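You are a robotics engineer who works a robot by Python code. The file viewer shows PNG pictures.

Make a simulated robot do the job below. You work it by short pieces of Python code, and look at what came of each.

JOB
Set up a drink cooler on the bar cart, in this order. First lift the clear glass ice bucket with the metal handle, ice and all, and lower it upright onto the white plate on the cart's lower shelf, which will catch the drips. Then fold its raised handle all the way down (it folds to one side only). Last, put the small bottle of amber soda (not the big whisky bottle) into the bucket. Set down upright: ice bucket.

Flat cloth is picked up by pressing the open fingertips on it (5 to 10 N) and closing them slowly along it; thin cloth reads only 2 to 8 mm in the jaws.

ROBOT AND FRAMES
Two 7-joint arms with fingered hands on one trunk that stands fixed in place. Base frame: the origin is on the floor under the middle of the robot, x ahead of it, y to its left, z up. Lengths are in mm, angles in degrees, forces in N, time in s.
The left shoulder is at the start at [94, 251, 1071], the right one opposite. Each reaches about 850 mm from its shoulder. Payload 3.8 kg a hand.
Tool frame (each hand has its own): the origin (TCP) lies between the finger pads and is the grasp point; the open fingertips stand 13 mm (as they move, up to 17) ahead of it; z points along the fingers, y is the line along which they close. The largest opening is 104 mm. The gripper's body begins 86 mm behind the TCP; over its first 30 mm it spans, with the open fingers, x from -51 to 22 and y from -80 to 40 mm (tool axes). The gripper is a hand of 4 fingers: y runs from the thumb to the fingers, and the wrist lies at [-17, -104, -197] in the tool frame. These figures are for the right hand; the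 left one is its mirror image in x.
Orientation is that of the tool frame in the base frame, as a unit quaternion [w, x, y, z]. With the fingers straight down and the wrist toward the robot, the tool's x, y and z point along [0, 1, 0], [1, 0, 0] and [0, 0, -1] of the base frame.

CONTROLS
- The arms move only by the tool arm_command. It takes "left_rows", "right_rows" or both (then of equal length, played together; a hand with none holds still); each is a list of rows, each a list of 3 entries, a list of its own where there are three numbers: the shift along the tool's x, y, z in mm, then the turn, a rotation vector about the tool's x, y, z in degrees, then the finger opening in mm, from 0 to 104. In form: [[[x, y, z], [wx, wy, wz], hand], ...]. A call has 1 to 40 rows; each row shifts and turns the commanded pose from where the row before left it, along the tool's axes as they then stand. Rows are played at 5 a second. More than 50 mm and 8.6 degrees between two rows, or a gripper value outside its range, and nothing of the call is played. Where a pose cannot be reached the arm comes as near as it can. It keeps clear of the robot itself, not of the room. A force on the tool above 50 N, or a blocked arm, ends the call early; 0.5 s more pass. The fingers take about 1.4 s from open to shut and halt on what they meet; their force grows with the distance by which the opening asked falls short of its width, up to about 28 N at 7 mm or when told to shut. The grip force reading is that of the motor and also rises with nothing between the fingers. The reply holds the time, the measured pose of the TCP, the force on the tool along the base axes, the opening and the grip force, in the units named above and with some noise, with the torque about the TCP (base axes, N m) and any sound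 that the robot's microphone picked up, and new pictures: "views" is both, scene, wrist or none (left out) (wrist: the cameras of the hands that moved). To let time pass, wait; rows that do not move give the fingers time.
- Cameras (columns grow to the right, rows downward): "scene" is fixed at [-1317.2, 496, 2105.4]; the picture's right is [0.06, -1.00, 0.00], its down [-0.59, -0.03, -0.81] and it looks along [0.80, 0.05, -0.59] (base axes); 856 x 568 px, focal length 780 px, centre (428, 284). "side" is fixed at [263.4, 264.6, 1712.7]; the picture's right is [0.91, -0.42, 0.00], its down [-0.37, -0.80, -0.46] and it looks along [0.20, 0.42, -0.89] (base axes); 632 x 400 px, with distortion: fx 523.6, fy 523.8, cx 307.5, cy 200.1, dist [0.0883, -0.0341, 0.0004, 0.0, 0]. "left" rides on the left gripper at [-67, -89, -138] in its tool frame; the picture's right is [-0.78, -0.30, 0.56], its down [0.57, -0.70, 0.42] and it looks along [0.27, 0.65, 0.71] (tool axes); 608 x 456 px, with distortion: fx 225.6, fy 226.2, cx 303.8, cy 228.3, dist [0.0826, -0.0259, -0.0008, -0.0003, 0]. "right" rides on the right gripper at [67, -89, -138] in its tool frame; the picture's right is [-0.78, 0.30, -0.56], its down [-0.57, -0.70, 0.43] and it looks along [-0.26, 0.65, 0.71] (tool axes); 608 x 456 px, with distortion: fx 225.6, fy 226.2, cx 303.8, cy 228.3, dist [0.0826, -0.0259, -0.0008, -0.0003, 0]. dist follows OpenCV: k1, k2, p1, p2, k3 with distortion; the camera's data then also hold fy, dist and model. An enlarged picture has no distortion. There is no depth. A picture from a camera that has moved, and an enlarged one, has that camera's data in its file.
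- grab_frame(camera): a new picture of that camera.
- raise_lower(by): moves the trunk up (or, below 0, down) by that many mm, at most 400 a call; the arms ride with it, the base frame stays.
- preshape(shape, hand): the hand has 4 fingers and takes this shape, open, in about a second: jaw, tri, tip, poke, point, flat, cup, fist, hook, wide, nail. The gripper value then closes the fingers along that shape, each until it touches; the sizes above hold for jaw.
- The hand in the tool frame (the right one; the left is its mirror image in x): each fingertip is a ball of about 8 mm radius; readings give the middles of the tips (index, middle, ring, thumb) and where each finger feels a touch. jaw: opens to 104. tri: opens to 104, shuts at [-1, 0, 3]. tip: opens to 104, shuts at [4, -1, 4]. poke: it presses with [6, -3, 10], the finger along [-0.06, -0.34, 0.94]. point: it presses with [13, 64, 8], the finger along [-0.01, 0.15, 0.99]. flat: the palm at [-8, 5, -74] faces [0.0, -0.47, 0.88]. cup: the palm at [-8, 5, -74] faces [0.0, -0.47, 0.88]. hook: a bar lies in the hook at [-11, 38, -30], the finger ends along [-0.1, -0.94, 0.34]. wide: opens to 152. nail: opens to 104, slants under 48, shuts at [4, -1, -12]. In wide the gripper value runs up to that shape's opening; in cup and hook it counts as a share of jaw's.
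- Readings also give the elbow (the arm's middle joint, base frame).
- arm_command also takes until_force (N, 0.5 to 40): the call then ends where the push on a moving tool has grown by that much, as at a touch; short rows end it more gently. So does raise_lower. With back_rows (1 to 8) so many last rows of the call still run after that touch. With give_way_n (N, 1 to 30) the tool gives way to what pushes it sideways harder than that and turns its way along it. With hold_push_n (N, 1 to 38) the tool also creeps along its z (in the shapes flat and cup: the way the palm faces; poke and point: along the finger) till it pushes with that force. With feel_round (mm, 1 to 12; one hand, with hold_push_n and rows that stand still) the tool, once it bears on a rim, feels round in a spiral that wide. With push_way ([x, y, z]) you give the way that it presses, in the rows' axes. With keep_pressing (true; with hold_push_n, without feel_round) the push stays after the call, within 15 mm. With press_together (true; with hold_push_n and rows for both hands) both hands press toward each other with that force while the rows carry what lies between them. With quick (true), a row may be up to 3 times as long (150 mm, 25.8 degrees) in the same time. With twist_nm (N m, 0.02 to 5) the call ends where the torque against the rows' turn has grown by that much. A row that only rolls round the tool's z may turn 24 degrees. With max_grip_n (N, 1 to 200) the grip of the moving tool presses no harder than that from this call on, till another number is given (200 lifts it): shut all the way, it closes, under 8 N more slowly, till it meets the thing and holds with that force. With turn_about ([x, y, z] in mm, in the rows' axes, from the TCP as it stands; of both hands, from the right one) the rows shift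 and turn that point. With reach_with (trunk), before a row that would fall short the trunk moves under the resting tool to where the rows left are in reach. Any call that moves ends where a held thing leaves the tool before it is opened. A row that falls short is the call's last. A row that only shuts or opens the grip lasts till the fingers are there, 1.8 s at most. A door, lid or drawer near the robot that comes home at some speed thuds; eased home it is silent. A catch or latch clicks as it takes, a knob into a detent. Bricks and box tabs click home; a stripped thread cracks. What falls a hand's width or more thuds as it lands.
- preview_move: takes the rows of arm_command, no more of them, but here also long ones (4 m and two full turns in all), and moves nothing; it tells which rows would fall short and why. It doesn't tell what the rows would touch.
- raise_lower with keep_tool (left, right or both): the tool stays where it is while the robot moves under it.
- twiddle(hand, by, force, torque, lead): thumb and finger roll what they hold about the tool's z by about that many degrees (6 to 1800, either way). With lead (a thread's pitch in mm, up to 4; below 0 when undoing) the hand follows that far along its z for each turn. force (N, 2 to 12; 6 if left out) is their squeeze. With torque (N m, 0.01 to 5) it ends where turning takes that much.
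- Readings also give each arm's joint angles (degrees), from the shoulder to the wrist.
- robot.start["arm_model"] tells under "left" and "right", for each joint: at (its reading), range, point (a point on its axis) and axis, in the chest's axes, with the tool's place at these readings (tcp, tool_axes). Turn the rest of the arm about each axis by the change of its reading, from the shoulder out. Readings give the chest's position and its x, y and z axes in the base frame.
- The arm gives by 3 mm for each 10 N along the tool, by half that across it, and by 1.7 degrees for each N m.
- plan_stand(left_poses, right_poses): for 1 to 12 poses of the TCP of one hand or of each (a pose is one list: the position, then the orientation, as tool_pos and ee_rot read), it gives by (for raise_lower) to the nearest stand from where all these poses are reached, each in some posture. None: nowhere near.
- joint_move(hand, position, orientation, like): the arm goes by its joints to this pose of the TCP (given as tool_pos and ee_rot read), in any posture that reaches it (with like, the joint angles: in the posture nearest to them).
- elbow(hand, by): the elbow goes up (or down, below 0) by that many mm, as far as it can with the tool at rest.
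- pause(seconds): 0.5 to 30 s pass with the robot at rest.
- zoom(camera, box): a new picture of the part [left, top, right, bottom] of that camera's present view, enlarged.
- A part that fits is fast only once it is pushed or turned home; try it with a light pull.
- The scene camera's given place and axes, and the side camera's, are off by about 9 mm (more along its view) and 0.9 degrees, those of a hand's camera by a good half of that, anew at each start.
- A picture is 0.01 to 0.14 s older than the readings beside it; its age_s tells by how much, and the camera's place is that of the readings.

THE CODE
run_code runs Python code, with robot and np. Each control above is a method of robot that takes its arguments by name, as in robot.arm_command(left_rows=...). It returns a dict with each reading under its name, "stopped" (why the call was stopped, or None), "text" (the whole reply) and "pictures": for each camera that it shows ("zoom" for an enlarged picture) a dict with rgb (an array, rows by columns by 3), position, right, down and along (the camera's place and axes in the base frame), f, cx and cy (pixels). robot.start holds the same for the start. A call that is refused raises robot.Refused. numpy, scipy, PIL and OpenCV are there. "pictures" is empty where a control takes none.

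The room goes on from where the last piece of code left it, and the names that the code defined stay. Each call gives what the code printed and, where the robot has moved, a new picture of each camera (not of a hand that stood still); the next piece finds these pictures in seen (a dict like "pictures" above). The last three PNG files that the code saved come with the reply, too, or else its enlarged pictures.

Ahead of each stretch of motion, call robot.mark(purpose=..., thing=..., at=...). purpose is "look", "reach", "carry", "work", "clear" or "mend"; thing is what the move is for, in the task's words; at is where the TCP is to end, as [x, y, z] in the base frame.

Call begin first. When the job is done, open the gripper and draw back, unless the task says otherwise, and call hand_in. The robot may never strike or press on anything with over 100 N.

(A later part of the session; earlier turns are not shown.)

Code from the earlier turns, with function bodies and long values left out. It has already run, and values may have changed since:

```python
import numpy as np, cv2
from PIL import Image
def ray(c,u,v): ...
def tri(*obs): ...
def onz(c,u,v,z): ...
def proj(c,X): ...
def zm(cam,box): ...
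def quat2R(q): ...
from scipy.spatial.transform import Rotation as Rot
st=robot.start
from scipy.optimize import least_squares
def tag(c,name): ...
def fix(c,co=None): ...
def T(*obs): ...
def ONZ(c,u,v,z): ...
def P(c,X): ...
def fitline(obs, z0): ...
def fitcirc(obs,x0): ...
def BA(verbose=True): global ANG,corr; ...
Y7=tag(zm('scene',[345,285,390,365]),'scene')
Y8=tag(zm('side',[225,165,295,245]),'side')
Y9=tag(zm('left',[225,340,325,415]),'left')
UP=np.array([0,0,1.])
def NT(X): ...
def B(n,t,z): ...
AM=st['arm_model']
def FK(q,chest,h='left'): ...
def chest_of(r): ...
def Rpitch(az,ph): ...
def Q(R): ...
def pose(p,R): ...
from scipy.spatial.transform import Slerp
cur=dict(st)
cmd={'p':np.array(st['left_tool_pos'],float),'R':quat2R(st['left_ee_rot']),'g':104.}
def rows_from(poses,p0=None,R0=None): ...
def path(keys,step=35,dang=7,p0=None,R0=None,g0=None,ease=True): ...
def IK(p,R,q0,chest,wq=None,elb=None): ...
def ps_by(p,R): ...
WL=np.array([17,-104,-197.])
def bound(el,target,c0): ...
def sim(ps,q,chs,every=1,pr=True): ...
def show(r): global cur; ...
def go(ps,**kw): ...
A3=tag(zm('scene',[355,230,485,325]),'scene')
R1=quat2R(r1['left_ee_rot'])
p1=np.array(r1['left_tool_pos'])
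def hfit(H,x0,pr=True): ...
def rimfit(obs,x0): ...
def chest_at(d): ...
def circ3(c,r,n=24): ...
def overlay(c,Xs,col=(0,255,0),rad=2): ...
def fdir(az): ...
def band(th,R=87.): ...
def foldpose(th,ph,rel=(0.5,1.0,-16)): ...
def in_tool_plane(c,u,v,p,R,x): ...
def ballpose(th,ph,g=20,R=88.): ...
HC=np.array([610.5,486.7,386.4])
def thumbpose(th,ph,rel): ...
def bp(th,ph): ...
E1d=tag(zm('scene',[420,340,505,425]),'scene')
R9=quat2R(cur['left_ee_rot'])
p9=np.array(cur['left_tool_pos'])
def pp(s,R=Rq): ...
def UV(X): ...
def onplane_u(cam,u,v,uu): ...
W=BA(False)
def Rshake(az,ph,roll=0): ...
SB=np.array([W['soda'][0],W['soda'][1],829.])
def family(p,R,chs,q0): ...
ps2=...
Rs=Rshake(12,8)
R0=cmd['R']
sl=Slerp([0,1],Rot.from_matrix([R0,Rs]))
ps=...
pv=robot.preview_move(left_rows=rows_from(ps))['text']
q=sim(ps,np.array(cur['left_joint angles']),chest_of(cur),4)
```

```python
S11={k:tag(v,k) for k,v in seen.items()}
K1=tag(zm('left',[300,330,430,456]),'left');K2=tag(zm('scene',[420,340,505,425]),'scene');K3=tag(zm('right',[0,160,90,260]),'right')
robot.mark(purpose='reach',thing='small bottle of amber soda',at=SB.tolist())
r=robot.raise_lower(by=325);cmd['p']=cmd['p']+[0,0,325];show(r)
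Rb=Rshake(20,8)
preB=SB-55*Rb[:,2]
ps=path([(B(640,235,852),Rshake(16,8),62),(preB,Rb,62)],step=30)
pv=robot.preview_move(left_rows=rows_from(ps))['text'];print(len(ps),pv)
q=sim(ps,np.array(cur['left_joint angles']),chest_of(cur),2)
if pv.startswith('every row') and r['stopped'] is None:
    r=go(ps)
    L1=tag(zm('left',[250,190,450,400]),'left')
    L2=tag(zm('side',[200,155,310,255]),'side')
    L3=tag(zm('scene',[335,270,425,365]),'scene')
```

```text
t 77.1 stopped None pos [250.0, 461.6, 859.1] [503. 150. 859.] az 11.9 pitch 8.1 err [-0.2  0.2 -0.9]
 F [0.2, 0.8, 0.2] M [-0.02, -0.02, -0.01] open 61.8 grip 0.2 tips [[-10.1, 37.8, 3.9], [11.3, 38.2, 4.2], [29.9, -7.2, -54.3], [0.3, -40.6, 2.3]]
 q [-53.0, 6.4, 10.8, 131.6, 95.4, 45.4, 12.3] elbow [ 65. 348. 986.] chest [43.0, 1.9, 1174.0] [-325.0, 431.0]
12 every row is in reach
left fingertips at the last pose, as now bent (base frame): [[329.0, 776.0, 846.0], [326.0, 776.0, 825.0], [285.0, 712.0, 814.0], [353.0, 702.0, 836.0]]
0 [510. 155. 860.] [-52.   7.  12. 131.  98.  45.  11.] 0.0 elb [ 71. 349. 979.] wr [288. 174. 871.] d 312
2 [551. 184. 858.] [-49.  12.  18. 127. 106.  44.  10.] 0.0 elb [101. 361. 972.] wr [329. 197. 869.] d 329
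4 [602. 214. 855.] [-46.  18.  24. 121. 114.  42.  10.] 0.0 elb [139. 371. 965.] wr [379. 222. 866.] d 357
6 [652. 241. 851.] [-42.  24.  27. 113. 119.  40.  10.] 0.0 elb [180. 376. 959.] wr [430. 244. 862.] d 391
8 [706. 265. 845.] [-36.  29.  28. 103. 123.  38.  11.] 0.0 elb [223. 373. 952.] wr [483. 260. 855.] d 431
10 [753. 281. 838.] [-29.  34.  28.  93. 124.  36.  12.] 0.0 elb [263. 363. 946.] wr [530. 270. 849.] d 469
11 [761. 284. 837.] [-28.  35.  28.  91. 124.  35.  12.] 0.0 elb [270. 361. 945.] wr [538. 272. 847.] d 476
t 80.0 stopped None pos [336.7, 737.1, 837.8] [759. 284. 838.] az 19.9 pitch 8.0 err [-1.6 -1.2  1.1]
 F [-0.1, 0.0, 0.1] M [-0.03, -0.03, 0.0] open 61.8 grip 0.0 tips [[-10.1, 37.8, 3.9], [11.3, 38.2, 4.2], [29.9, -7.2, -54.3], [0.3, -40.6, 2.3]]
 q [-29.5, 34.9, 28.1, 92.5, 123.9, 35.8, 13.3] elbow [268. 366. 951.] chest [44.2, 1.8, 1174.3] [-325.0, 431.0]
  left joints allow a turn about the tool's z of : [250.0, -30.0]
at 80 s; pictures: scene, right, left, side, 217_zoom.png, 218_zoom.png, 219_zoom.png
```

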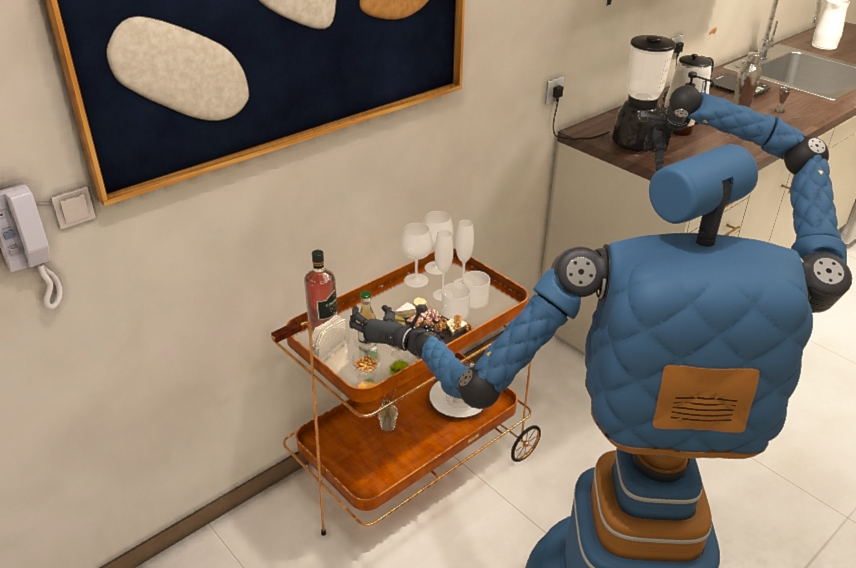

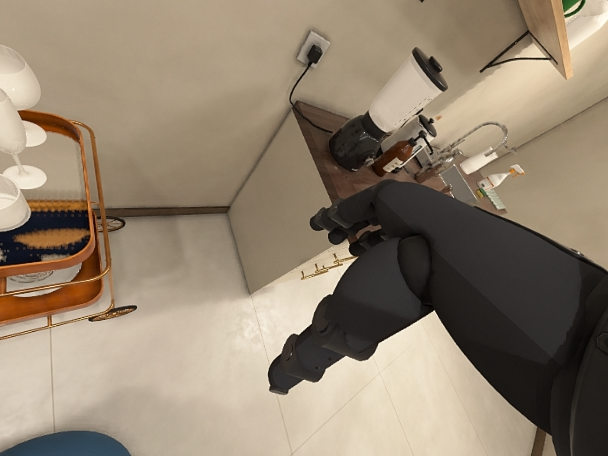

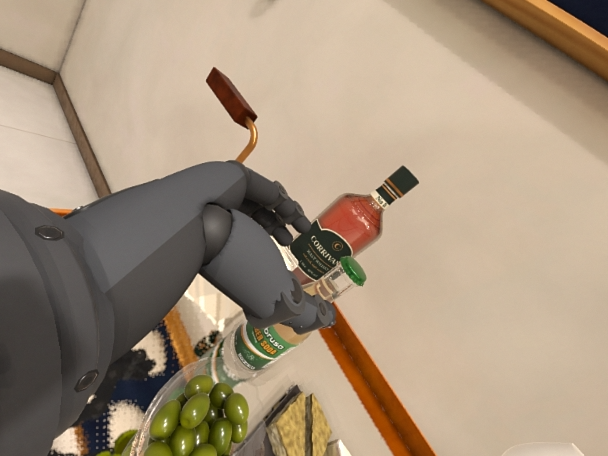

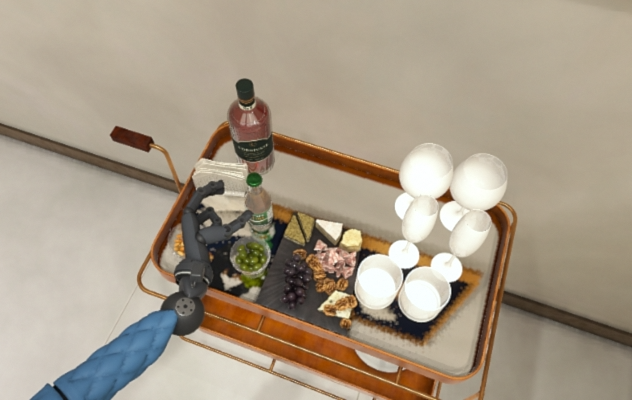

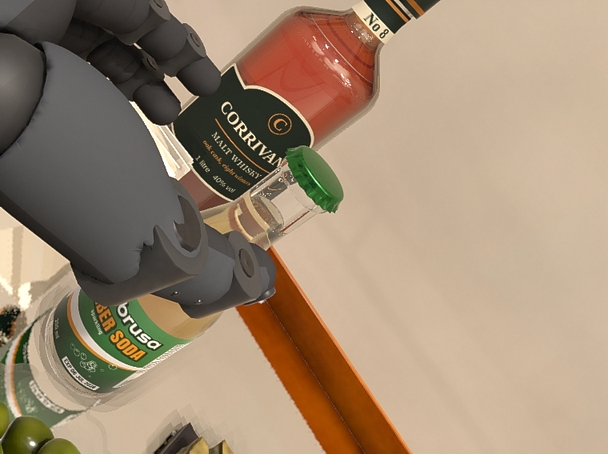

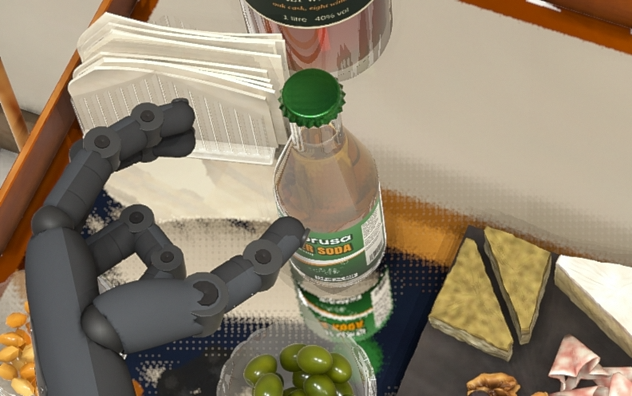

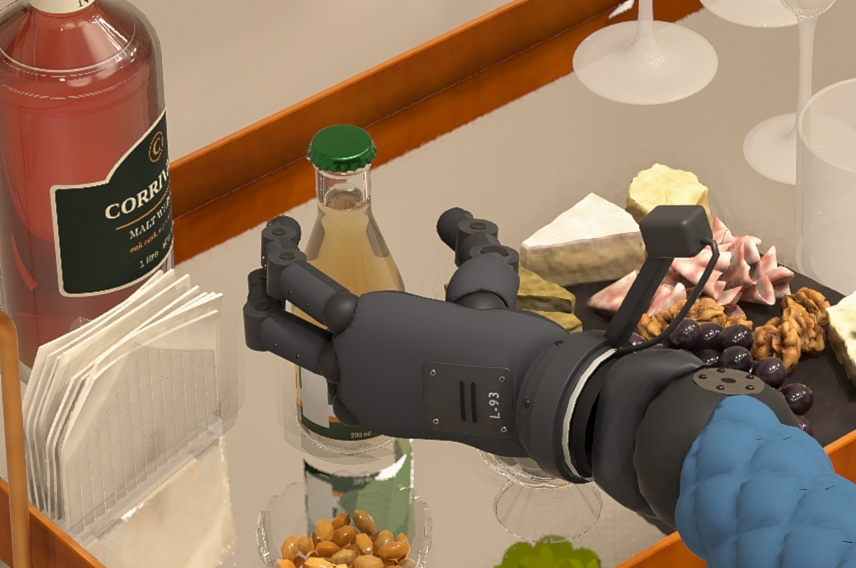

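```python
R12=quat2R(cur['left_ee_rot']);p12=np.array(cur['left_tool_pos'])
tips=[p12+R12@np.array(t) for t in cur['left_fingertips']]
for n,c in (('L1',L1),('L2',L2),('L3',L3)): print(n,P(c,tips).round(0).tolist(),'cap',P(c,W['soda']).round(0))
print('cap',T((L1,320,173),(L2,313,92),(L3,342,142)))
x,y=W['soda'][:2]
ims=[]
for i,c in enumerate((L1,L3,L2)):
    im=overlay(c,[[x,y,z] for z in range(854,680,-10)],(255,0,0),2);c2=dict(c);c2['rgb']=im
    im=overlay(c2,tips,(0,255,0),2);c2['rgb']=im
    im=overlay(c2,np.vstack([circ3([x,y,829],12,24),circ3([x,y,686],27,36)]),(0,0,255),1)
    Image.fromarray(im).save(f'o{i}.png')
```

```text
L1 [[203.0, 76.0], [163.0, 105.0], [24.0, 178.0], [249.0, 271.0]] cap [[322. 170.]]
L2 [[180.0, 118.0], [181.0, 142.0], [149.0, 292.0], [288.0, 237.0]] cap [[311.  93.]]
L3 [[287.0, 231.0], [289.0, 272.0], [419.0, 355.0], [459.0, 225.0]] cap [[342. 142.]]
cap (array([390.6, 757.2, 852.7]), [0.4, 0.6, 0.4])
at 80 s; pictures: o0.png, o1.png, o2.png
```

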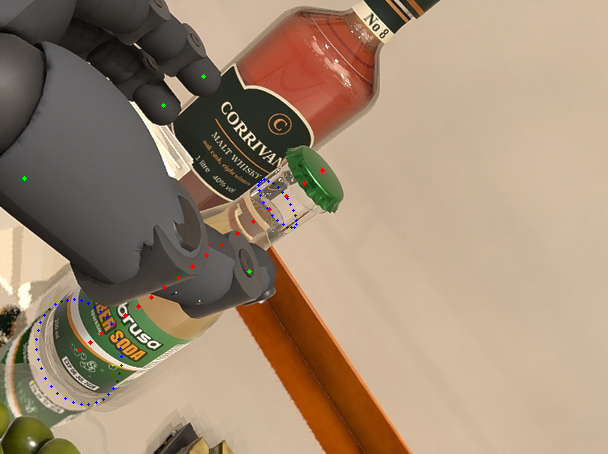

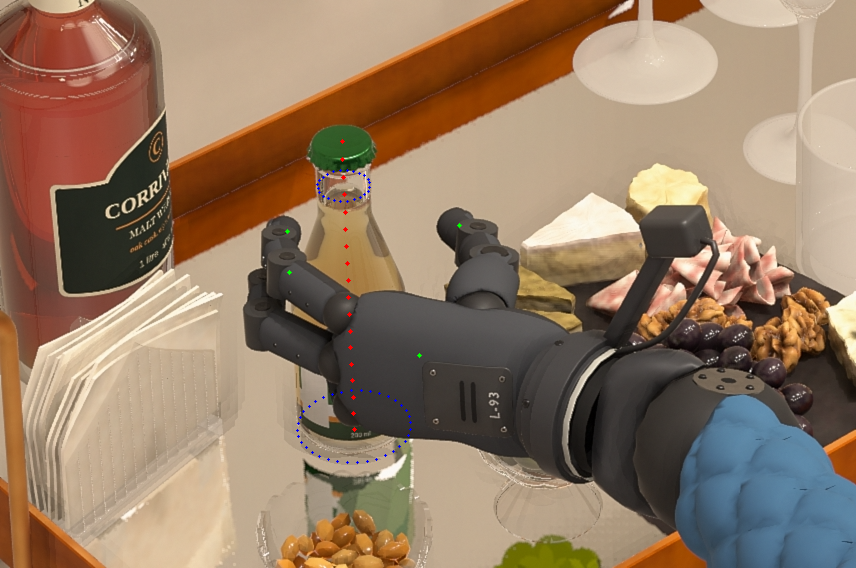

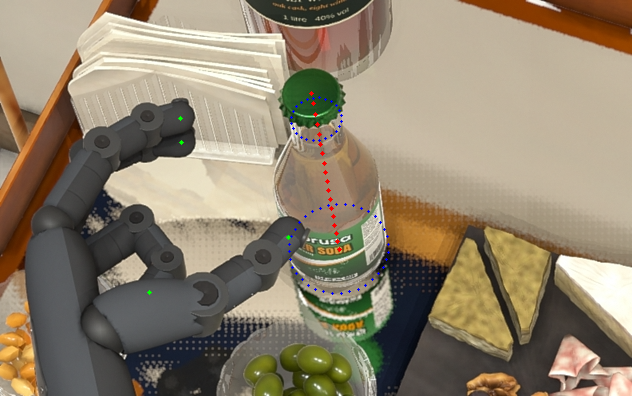

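```python
NK=np.array([390.3,757.2,828.])
off=np.array(cur['left_tool_pos'])-cmd['p']
Gb=NK-Rb@np.array([0,-0.5,2.5])
robot.mark(purpose='reach',thing='small bottle of amber soda',at=Gb.tolist())
r=go(path([(Gb-off,Rb,42)],step=16))
R13=quat2R(cur['left_ee_rot']);p13=np.array(cur['left_tool_pos']);print('neck in tool',R13.T@(NK-p13))
L4=tag(zm('left',[250,200,380,320]),'left')
L5=tag(zm('side',[215,155,295,225]),'side')
L6=tag(zm('scene',[335,275,405,345]),'scene')
```

```text
t 81.7 stopped None pos [387.1, 758.4, 826.8] [810. 264. 827.] az 19.9 pitch 8.0 err [-2.3  0.4 -0.4]
 F [-0.6, 0.1, 0.5] M [0.01, 0.01, -0.06] open 40.9 grip 0.1 tips [[-8.7, 28.9, 4.3], [10.8, 29.0, 3.5], [29.9, -7.2, -54.3], [0.1, -28.7, 3.2]]
 q [-17.9, 38.2, 22.6, 81.9, 123.0, 34.3, 13.0] elbow [314. 335. 937.] chest [44.5, 1.8, 1174.2] [-325.0, 431.0]
  left joints allow a turn about the tool's z of : [80.0, -30.0]
neck in tool [-1.56587322 -2.20808321  2.40674253]
at 82 s; pictures: scene, left, side, 222_zoom.png, 223_zoom.png, 224_zoom.png
```

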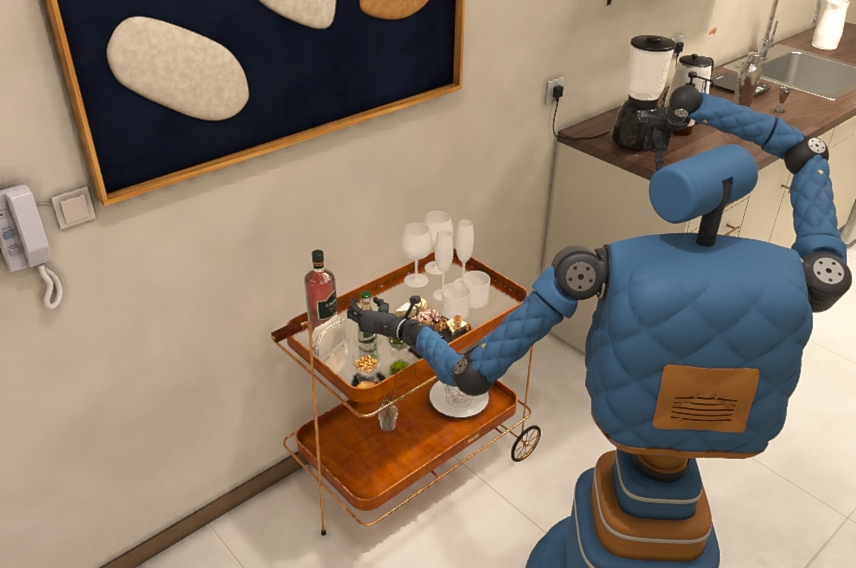

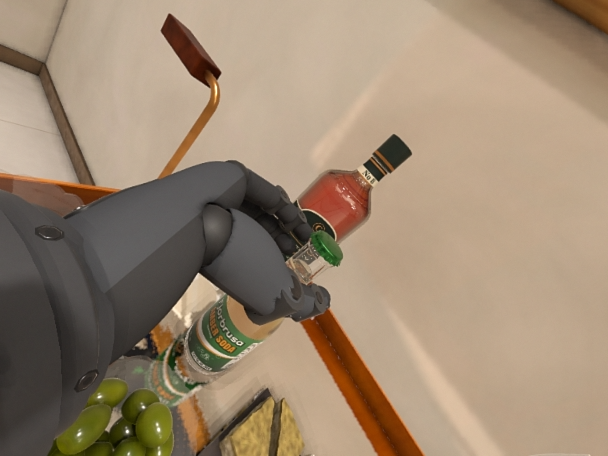

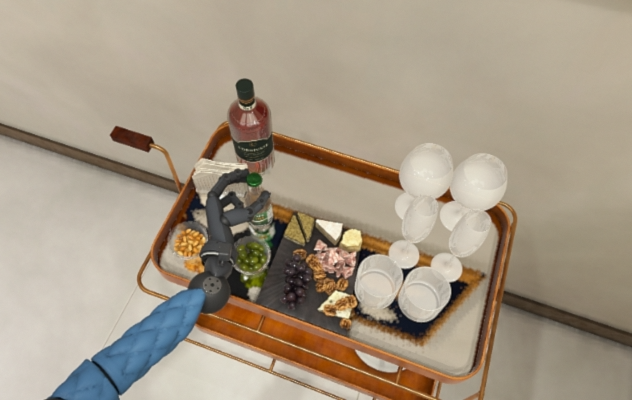

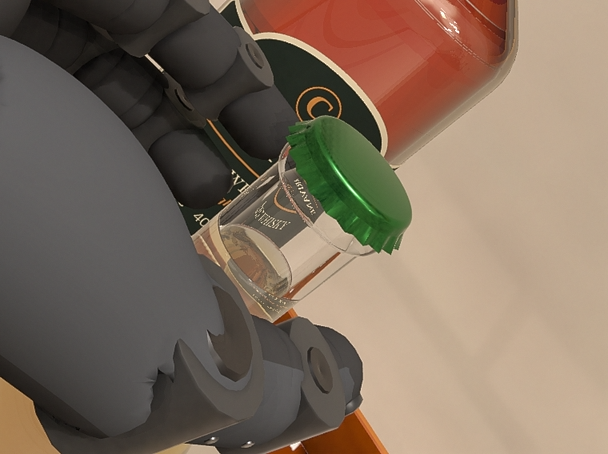

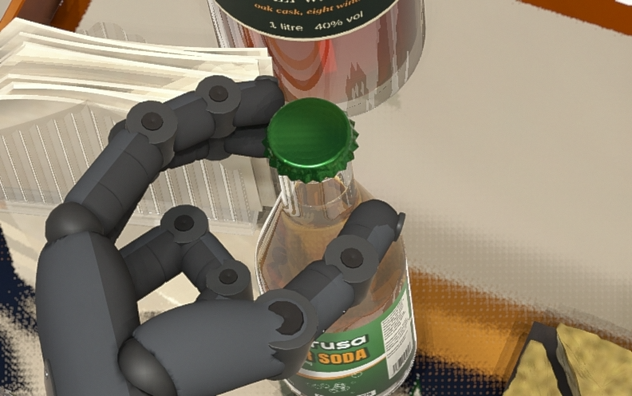

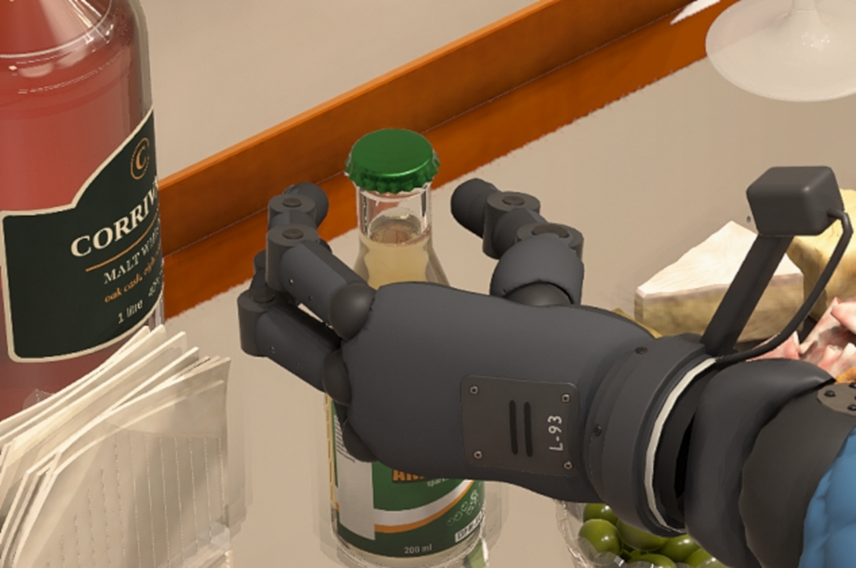

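```python
p=cmd['p']+Rb@np.array([-1.0,-2,0])
r=go([(p,Rb,33),(p,Rb,0),(p,Rb,0),(p,Rb,0)],max_grip_n=20)
L4b=tag(zm('left',[250,200,380,320]),'left')
L5b=tag(zm('side',[215,155,295,225]),'side')
```

```text
t 83.6 stopped None pos [387.3, 756.1, 827.1] [808. 262. 827.] az 20.0 pitch 8.0 err [-2.9 -0.1 -1.1]
 F [-1.5, 1.4, -0.2] M [0.05, 0.06, -0.01] open 19.1 grip 19.3 tips [[-7.7, 17.0, 3.8], [11.2, 17.5, 4.3], [29.7, -7.0, -59.6], [-0.5, -17.8, 3.5]]
 q [-17.9, 38.1, 22.6, 82.2, 123.1, 34.5, 12.7] elbow [314. 335. 937.] chest [44.4, 1.9, 1174.2] [-325.0, 431.0]
  left_mean force : [-0.27, 0.36, 0.1]
  left_touch : [[-8.0, 11.9, 4.3], [11.3, 12.5, 4.1], None, [-0.4, -13.0, 2.6]]
  right_mean force : [0.1, 0.29, 0.1]
  left joints allow a turn about the tool's z of : [80.0, -30.0]
at 84 s; pictures: scene, left, side, 227_zoom.png, 228_zoom.png
```

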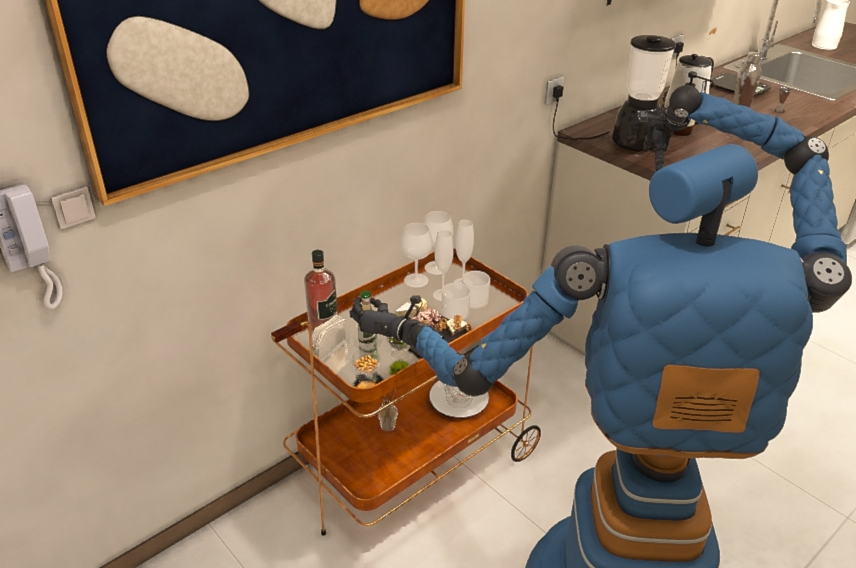

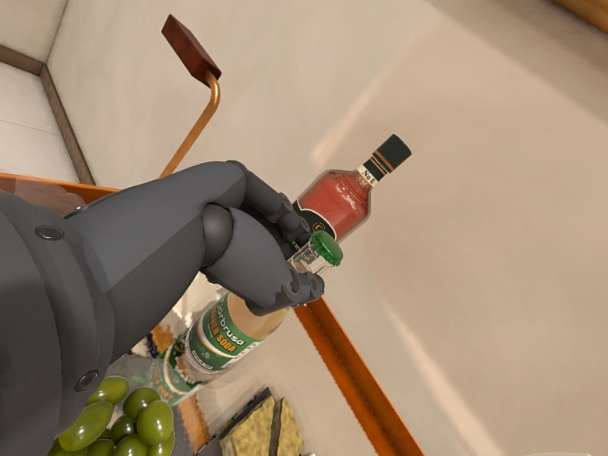

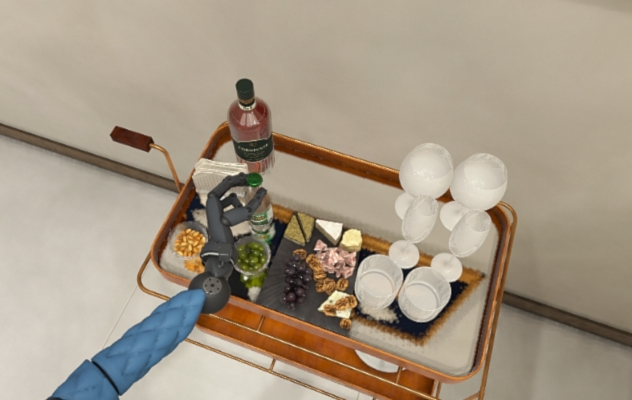

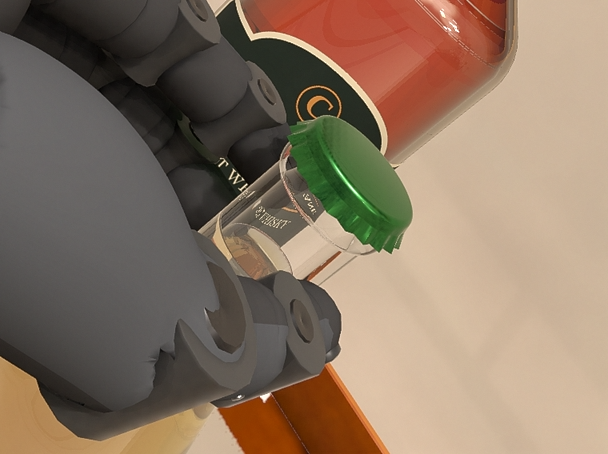

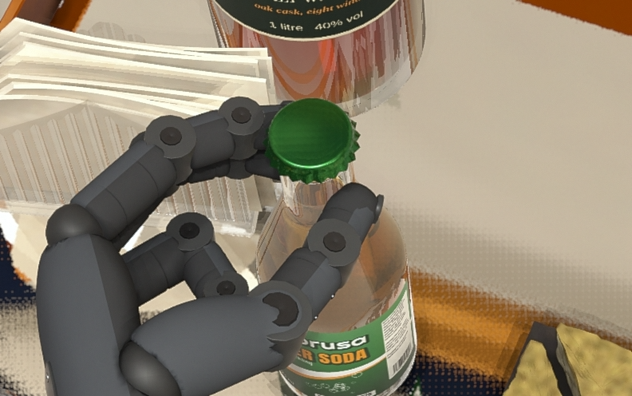

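```python
p14=np.array(cur['left_tool_pos']);R14=quat2R(cur['left_ee_rot'])
BT_top=R14.T@(np.array([390.3,757.2,853])-p14);BT_bot=R14.T@(np.array([390.3,757.2,687])-p14);print(BT_top,BT_bot)
p=cmd['p'].copy()
robot.mark(purpose='carry',thing='small bottle of amber soda',at=(p+[0,0,100]).tolist())
r=go([(p+[0,0,z],Rb,0) for z in (2,7,16,30,46,62,77,89,97,101,102,102,102)])
L4c=tag(zm('left',[150,200,380,400]),'left')
L5c=tag(zm('side',[195,125,305,235]),'side')
L6c=tag(zm('scene',[335,250,425,345]),'scene')
def bottle_pts(r):
    p=np.array(r['left_tool_pos']);R=quat2R(r['left_ee_rot']);t=p+R@BT_top;b=p+R@BT_bot;a=(t-b)/np.linalg.norm(t-b)
    e1=np.cross(a,[0,1,0]);e1/=np.linalg.norm(e1);e2=np.cross(a,e1);s=np.linspace(0,2*np.pi,24,endpoint=False)
    ring=lambda c,rad:c+rad*(np.outer(np.cos(s),e1)+np.outer(np.sin(s),e2))
    return np.vstack([ring(b,26),ring(t,13),ring(b+a*80,27)])
for i,c in enumerate((L4c,L5c,L6c)): Image.fromarray(overlay(c,bottle_pts(cur),(255,0,0),1)).save(f'o{i}.png')
```

```text
[-26.09209001   0.16304977  -0.44300549] [138.28713011  -0.82205537  22.67628431]
t 86.7 stopped None pos [388.5, 756.7, 929.7] [809. 261. 930.] az 20.0 pitch 7.8 err [-1.7  0.5 -0.5]
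 F [0.0, -0.8, -3.5] M [0.03, 0.01, 0.01] open 19.0 grip 20.4 tips [[-7.7, 17.0, 3.8], [11.2, 17.5, 4.3], [30.4, -4.2, -64.3], [0.2, -19.3, 3.6]]
 q [-30.3, 47.0, 31.6, 99.4, 147.0, 43.4, -2.0] elbow [321. 384. 994.] chest [43.4, 2.2, 1176.2] [-325.0, 431.0]
  left_mean force : [0.17, 0.11, -3.34]
  left_touch : [[-7.8, 12.3, 4.2], [12.0, 11.9, 3.8], None, [1.5, -13.3, 3.0]]
  right_mean force : [0.0, -0.12, -0.16]
  left joints allow a turn about the tool's z of : [310.0, -10.0]
at 87 s; pictures: scene, left, side, o0.png, o1.png, o2.png
```

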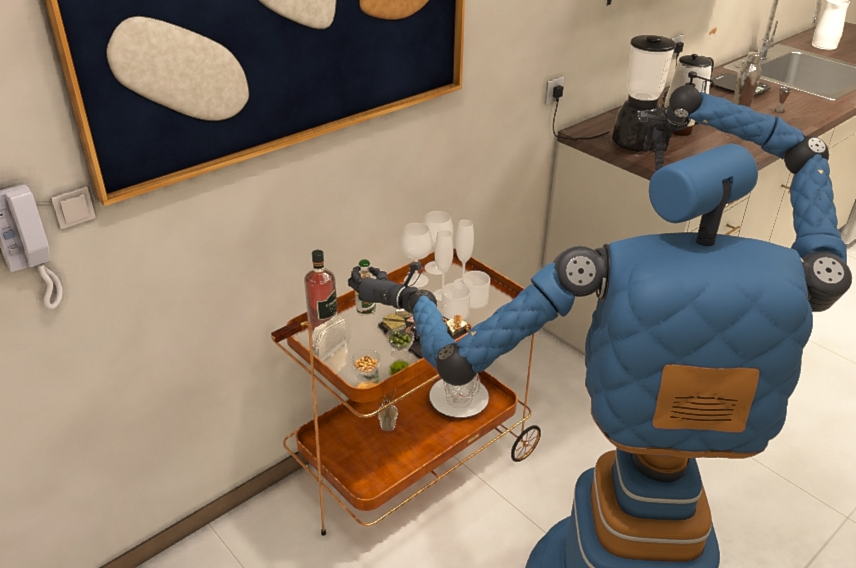

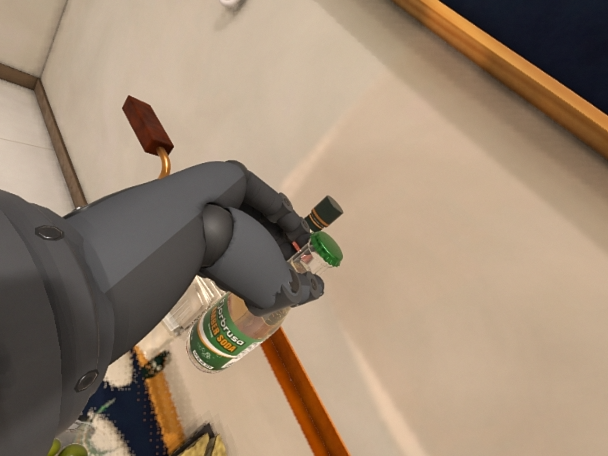

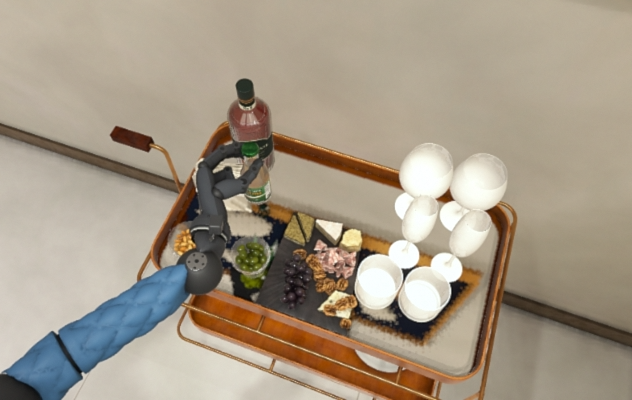

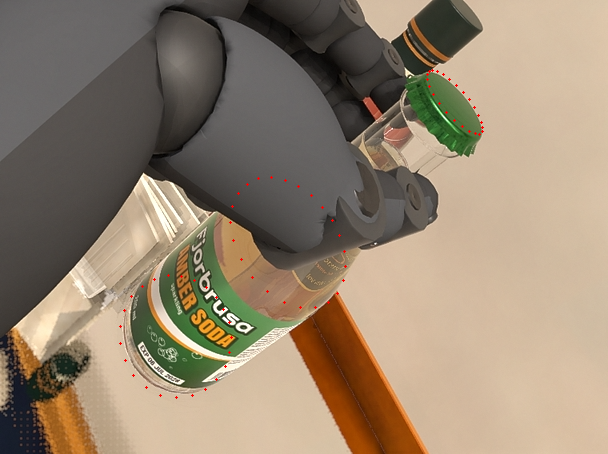

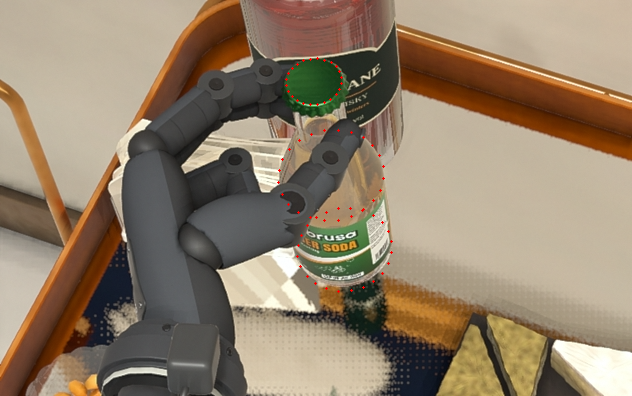

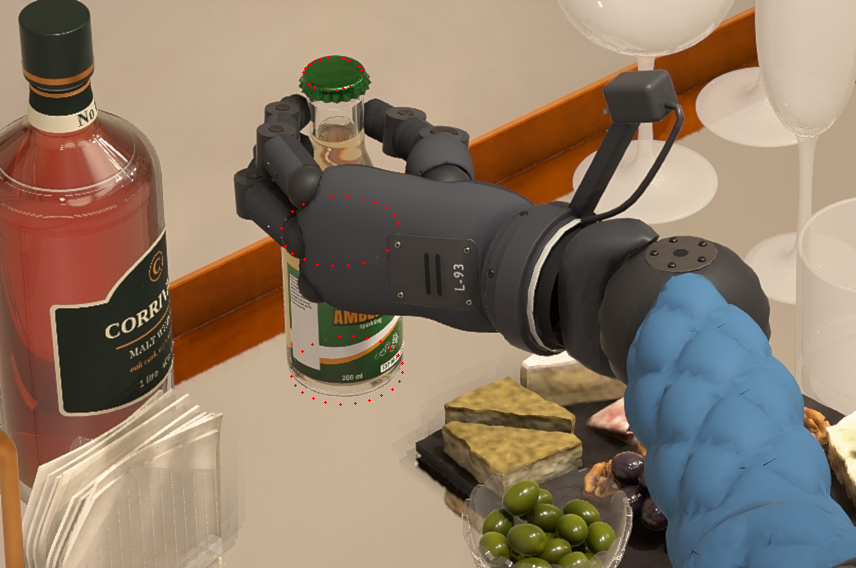

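```python
ps=path([(B(680,240,932),Rshake(16,8),0),(B(575,205,915),Rshake(12,8),0),(B(515,165,872),Rshake(11,8),0)],step=24)
pv=robot.preview_move(left_rows=rows_from(ps))['text'];print(len(ps),pv)
q=sim(ps,np.array(cur['left_joint angles']),chest_of(cur),2)
```

```text
16 every row is in reach
left fingertips at the last pose, as now bent (base frame): [[249.0, 498.0, 879.0], [246.0, 498.0, 860.0], [182.0, 463.0, 850.0], [253.0, 462.0, 870.0]]
0 [803. 259. 930.] [-30.  47.  31. 100. 147.  44.  -2.] 0.0 elb [318. 384. 991.] wr [580. 248. 941.] d 444
2 [763. 255. 932.] [-37.  42.  34. 108. 146.  45.  -3.] 0.0 elb [284. 395. 991.] wr [540. 249. 942.] d 412
4 [717. 248. 932.] [-43.  36.  36. 117. 143.  45.  -3.] 0.0 elb [243. 402. 992.] wr [494. 247. 943.] d 376
6 [672. 238. 932.] [-47.  30.  36. 124. 139.  45.  -3.] 0.0 elb [203. 405. 994.] wr [449. 243. 943.] d 343
8 [626. 225. 927.] [-51.  24.  33. 130. 132.  44.  -1.] 0.0 elb [159. 400. 997.] wr [403. 237. 938.] d 316
10 [583. 209. 917.] [-53.  17.  29. 134. 123.  41.   1.] 0.0 elb [118. 388. 998.] wr [361. 227. 928.] d 298
12 [547. 188. 901.] [-54.  11.  23. 135. 113.  40.   5.] 0.0 elb [ 86. 369. 994.] wr [325. 209. 911.] d 293
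14 [519. 169. 877.] [-53.   6.  17. 133. 101.  40.  10.] 0.0 elb [ 65. 351. 988.] wr [298. 192. 887.] d 303
15 [515. 165. 872.] [-53.   5.  16. 132.  99.  40.  11.] 0.0 elb [ 62. 348. 986.] wr [293. 188. 883.] d 306
at 87 s; pictures: scene, side
```

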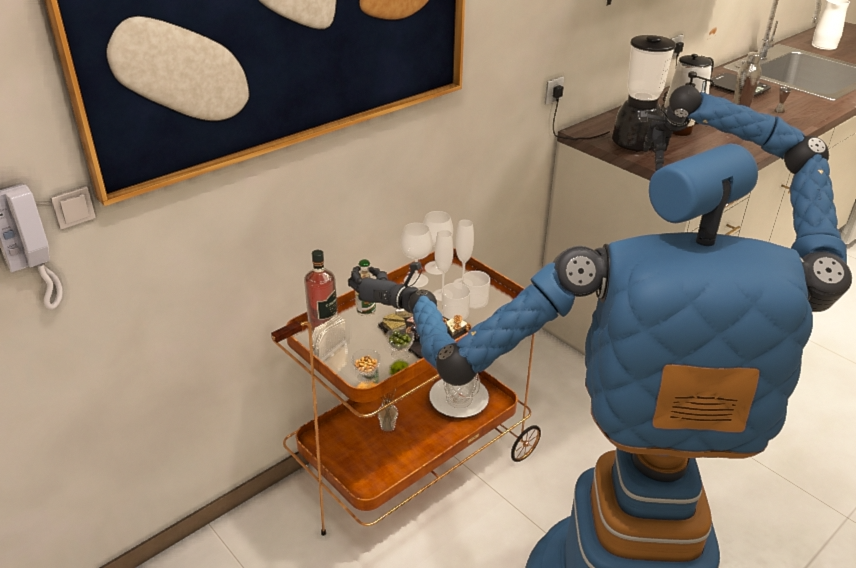

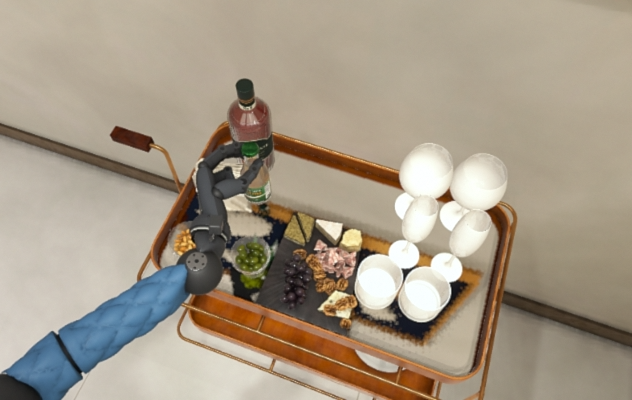

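```python
robot.mark(purpose='carry',thing='small bottle of amber soda',at=(ps[-1][0]-[0,0,325]).tolist())
r=go(ps)
ok=r['stopped'] is None and abs(r['left_opening']-19)<2 and np.linalg.norm(np.array(r['left_tool_pos'])-cmd['p'])<6
if ok:
    r=robot.raise_lower(by=-325);cmd['p']=cmd['p']+[0,0,-325];show(r)
    M1=tag(zm('left',[150,200,450,456]),'left')
    M2=tag(zm('scene',[410,340,530,490]),'scene')
    bk=np.vstack([circ3([*HC[:2],398],51,36),circ3([*HC[:2],262],44,24)])
    for i,c in enumerate((M1,M2)):
        c2=dict(c);c2['rgb']=overlay(c,bottle_pts(cur),(255,0,0),1);Image.fromarray(overlay(c2,bk,(0,255,0),1)).save(f'o{i}.png')
```

```text
t 90.4 stopped None pos [248.8, 479.5, 871.0] [515. 164. 871.] az 11.4 pitch 8.1 err [ 0.6 -1.  -1. ]
 F [-0.7, 0.5, -3.5] M [0.02, -0.01, 0.02] open 18.9 grip 19.9 tips [[-7.7, 17.0, 3.8], [11.2, 17.5, 4.3], [29.9, -3.7, -64.9], [-0.4, -19.3, 2.8]]
 q [-55.1, 10.8, 13.2, 132.9, 99.8, 46.6, 12.7] elbow [ 80. 370. 997.] chest [42.7, 1.2, 1174.4] [-325.0, 431.0]
  left_touch : [[-8.3, 11.8, 3.8], [10.3, 12.4, 4.4], None, [0.4, -13.0, 3.5]]
  left joints allow a turn about the tool's z of : [260.0, -30.0]
t 95.0 stopped None pos [246.3, 479.1, 547.1] [513. 165. 547.] az 11.2 pitch 7.8 err [-1.9 -1.4  0.1]
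 F [-0.2, 0.0, -2.6] M [0.0, 0.03, 0.01] open 18.9 grip 19.9 tips [[-7.7, 17.0, 3.8], [11.2, 17.5, 4.3], [29.9, -3.7, -64.9], [-0.4, -19.3, 2.8]]
 q [-54.8, 0.8, 17.9, 128.7, 70.2, 44.4, 52.4] elbow [100. 272. 776.] chest [180.2, 0.2, 851.9] [0.0, 756.0]
  left_touch : [[-8.5, 11.7, 4.3], [11.3, 11.6, 4.4], None, [-0.1, -13.1, 3.2]]
at 95 s; pictures: scene, right, left, side, o0.png, o1.png
```

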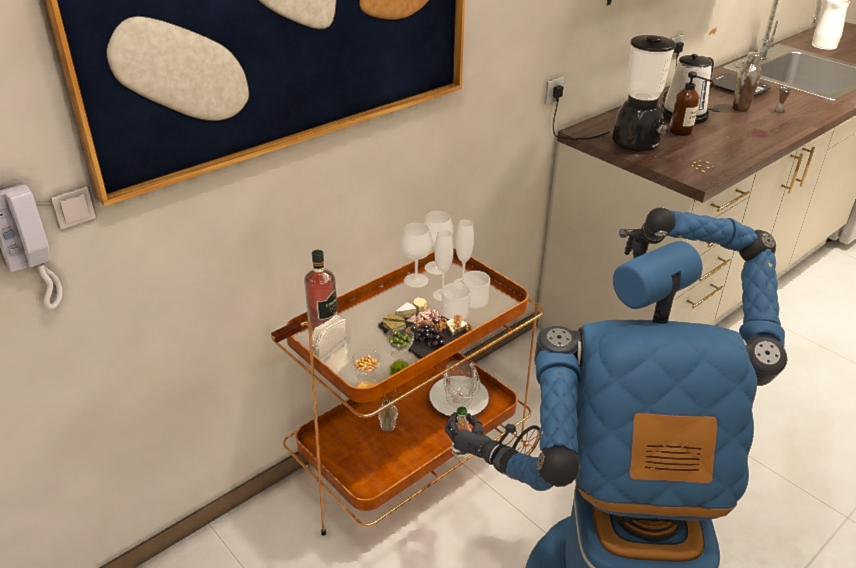

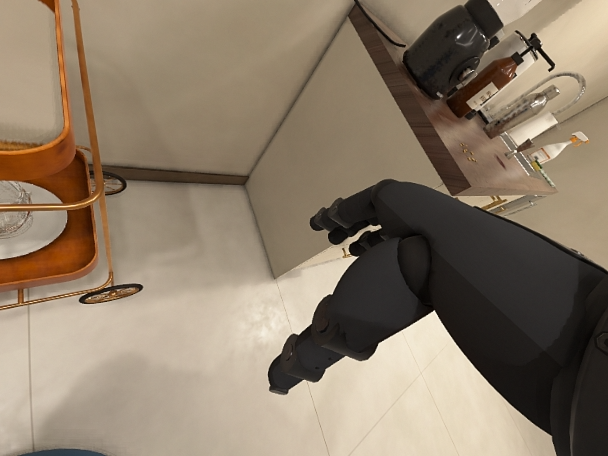

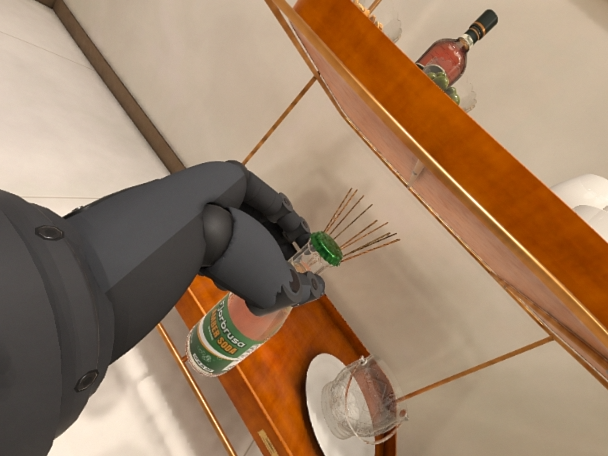

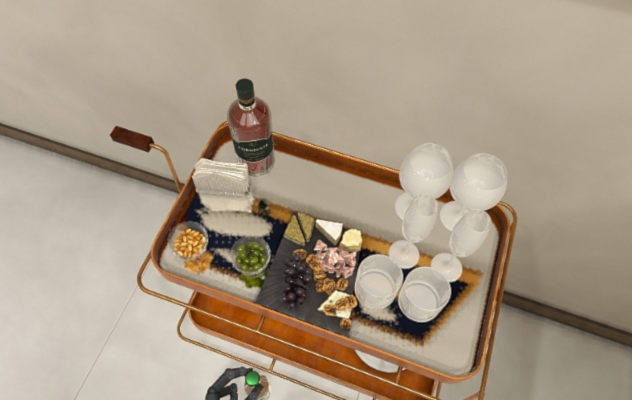

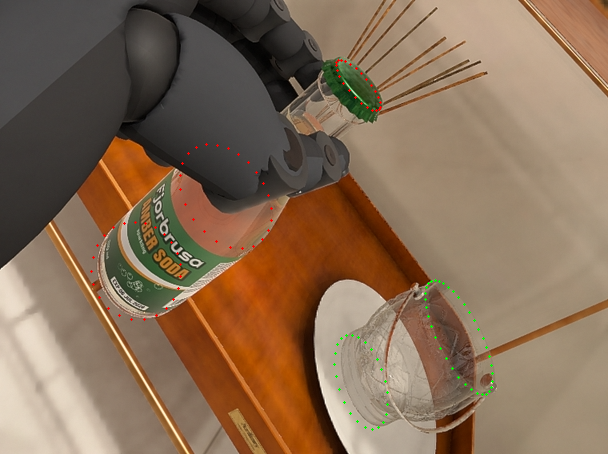

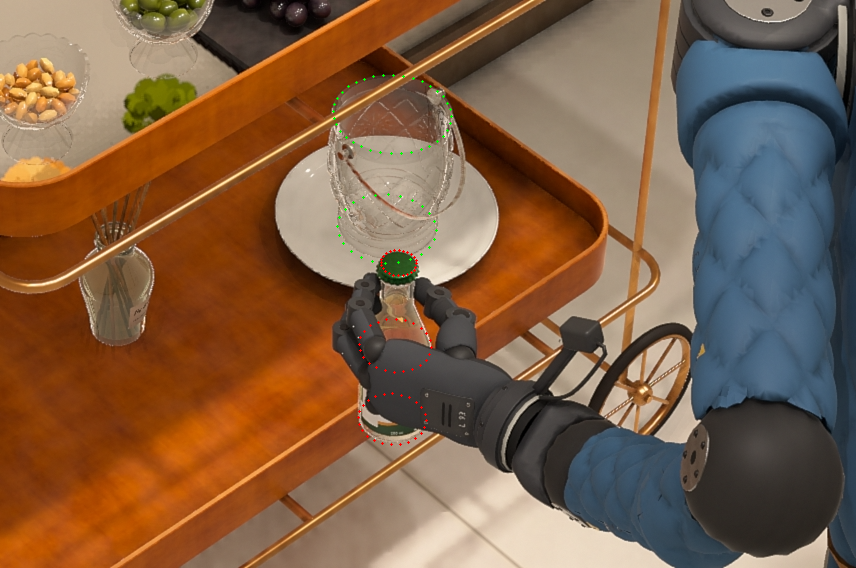

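```python
AZ=56.;fd=fdir(AZ);fl2=np.cross(UP,fd)
BC=np.array([610.3,486.6,0.])
def bpose(u,z,tau,az=22,v=0.,g=0):
    R=Rot.from_rotvec(-np.radians(tau)*fl2).as_matrix()@Rshake(az,8)
    b=BC+u*fd+v*fl2+[0,0,z];return (b-R@BT_bot,R,g)
e=bpose(6,420,18);print('axis',e[1]@(BT_top-BT_bot)/166,NT(e[0]))
mid_=bpose(0,420,8,az=15);pm=B(605,30,550)
ps=path([(pm,mid_[1],0),e],step=21)
pv=robot.preview_move(left_rows=rows_from(ps+[bpose(21,335,18),bpose(18,308,18)]))['text'];print(len(ps),pv)
q=sim(ps+[bpose(21,335,18),bpose(18,308,18)],np.array(cur['left_joint angles']),chest_of(cur),3)
for p,R,g in ps[::2]+[ps[-1]]:
    b=p+R@BT_bot;a=R@(BT_top-BT_bot)/166
    print('cam',NT(p+R@[-92,-99,-149]),'bottom',NT(b),'low z',round(b[2]-27*np.hypot(a[0],a[1])),'dist',round(np.linalg.norm((b-BC)[:2])))
if pv.startswith('every row'):
    robot.mark(purpose='carry',thing='small bottle of amber soda into the bucket',at=bpose(18,310,18)[0].tolist())
    r=go(ps)
    N1=tag(zm('left',[80,270,330,456]),'left')
    N2=tag(zm('scene',[420,335,505,420]),'scene')
    N3=tag(zm('right',[0,150,90,250]),'right')
    for i,c in enumerate((N1,N2,N3)):
        c2=dict(c);c2['rgb']=overlay(c,bottle_pts(cur),(255,0,0),1);Image.fromarray(overlay(c2,bk,(0,255,0),1)).save(f'o{i}.png')
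```

```text
axis [-0.17520427 -0.25084977  0.95203879] [737. -92. 553.]
19 every row is in reach
left fingertips at the last pose, as now bent (base frame): [[588.0, 482.0, 452.0], [589.0, 486.0, 433.0], [535.0, 445.0, 403.0], [602.0, 450.0, 438.0]]
0 [518. 160. 547.] [-53.   1.  18. 129.  71.  43.  50.] 0.0 elb [101. 269. 766.] wr [296. 182. 557.] d 322
3 [544. 111. 548.] [-43.  -3.  17. 131.  75.  40.  36.] 0.0 elb [ 98. 240. 712.] wr [322. 129. 548.] d 310
6 [578.  61. 549.] [-30.  -7.  15. 131.  78.  38.  22.] 0.0 elb [111. 201. 652.] wr [355.  73. 537.] d 312
9 [618.  17. 550.] [-17.  -8.  14. 127.  79.  38.  12.] 0.0 elb [140. 159. 599.] wr [396.  22. 527.] d 329
12 [661. -25. 551.] [ -4.  -8.  14. 120.  78.  40.   7.] 0.0 elb [182. 115. 559.] wr [441. -29. 514.] d 360
15 [705. -66. 552.] [  8.  -7.  13. 111.  74.  44.   6.] 0.0 elb [233.  74. 533.] wr [488. -78. 502.] d 402
18 [737. -92. 553.] [ 16.  -5.  12. 103.  71.  47.   7.] 0.0 elb [270.  49. 524.] wr [ 522. -110.  494.] d 434
20 [748. -89. 441.] [22.  1.  8. 73. 64. 60. 30.] 0.0 elb [320.  50. 521.] wr [ 534. -107.  382.] d 533
cam [350. 152. 658.] bottom [521. 157. 407.] low z 407 dist 353
cam [364. 118. 654.] bottom [541. 127. 408.] low z 407 dist 317
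cam [381.  80. 649.] bottom [567.  93. 409.] low z 407 dist 276
cam [401.  44. 643.] bottom [594.  61. 410.] low z 407 dist 234
cam [424.  10. 638.] bottom [625.  33. 411.] low z 408 dist 192
cam [450. -23. 631.] bottom [659.   5. 413.] low z 408 dist 149
cam [476. -56. 625.] bottom [693. -22. 415.] low z 409 dist 105
cam [504. -88. 618.] bottom [728. -48. 417.] low z 410 dist 62
cam [ 533. -120.  611.] bottom [763. -73. 419.] low z 411 dist 18
cam [ 548. -135.  607.] bottom [782. -85. 420.] low z 412 dist 6
cam [ 548. -135.  607.] bottom [782. -85. 420.] low z 412 dist 6
t 99.1 stopped None pos [584.1, 457.4, 554.2] [737. -89. 554.] az 21.9 pitch -6.8 err [-2.1  2.1  1.6]
 F [-0.1, 0.1, -2.7] M [-0.04, 0.04, -0.02] open 18.9 grip 19.7 tips [[-7.7, 17.0, 3.8], [11.2, 17.5, 4.3], [29.9, -3.7, -64.9], [-0.4, -19.3, 2.8]]
 q [13.7, 12.1, -2.9, 105.6, 88.3, 65.6, 1.4] elbow [330. 124. 528.] chest [183.0, 0.7, 848.1] [0.0, 756.0]
  left_touch : [[-7.5, 12.5, 4.0], [10.8, 12.4, 3.9], None, [0.8, -13.1, 2.6]]
  left joints allow a turn about the tool's z of : [360.0, -80.0]
at 99 s; pictures: scene, left, side, o0.png, o1.png, o2.png
```

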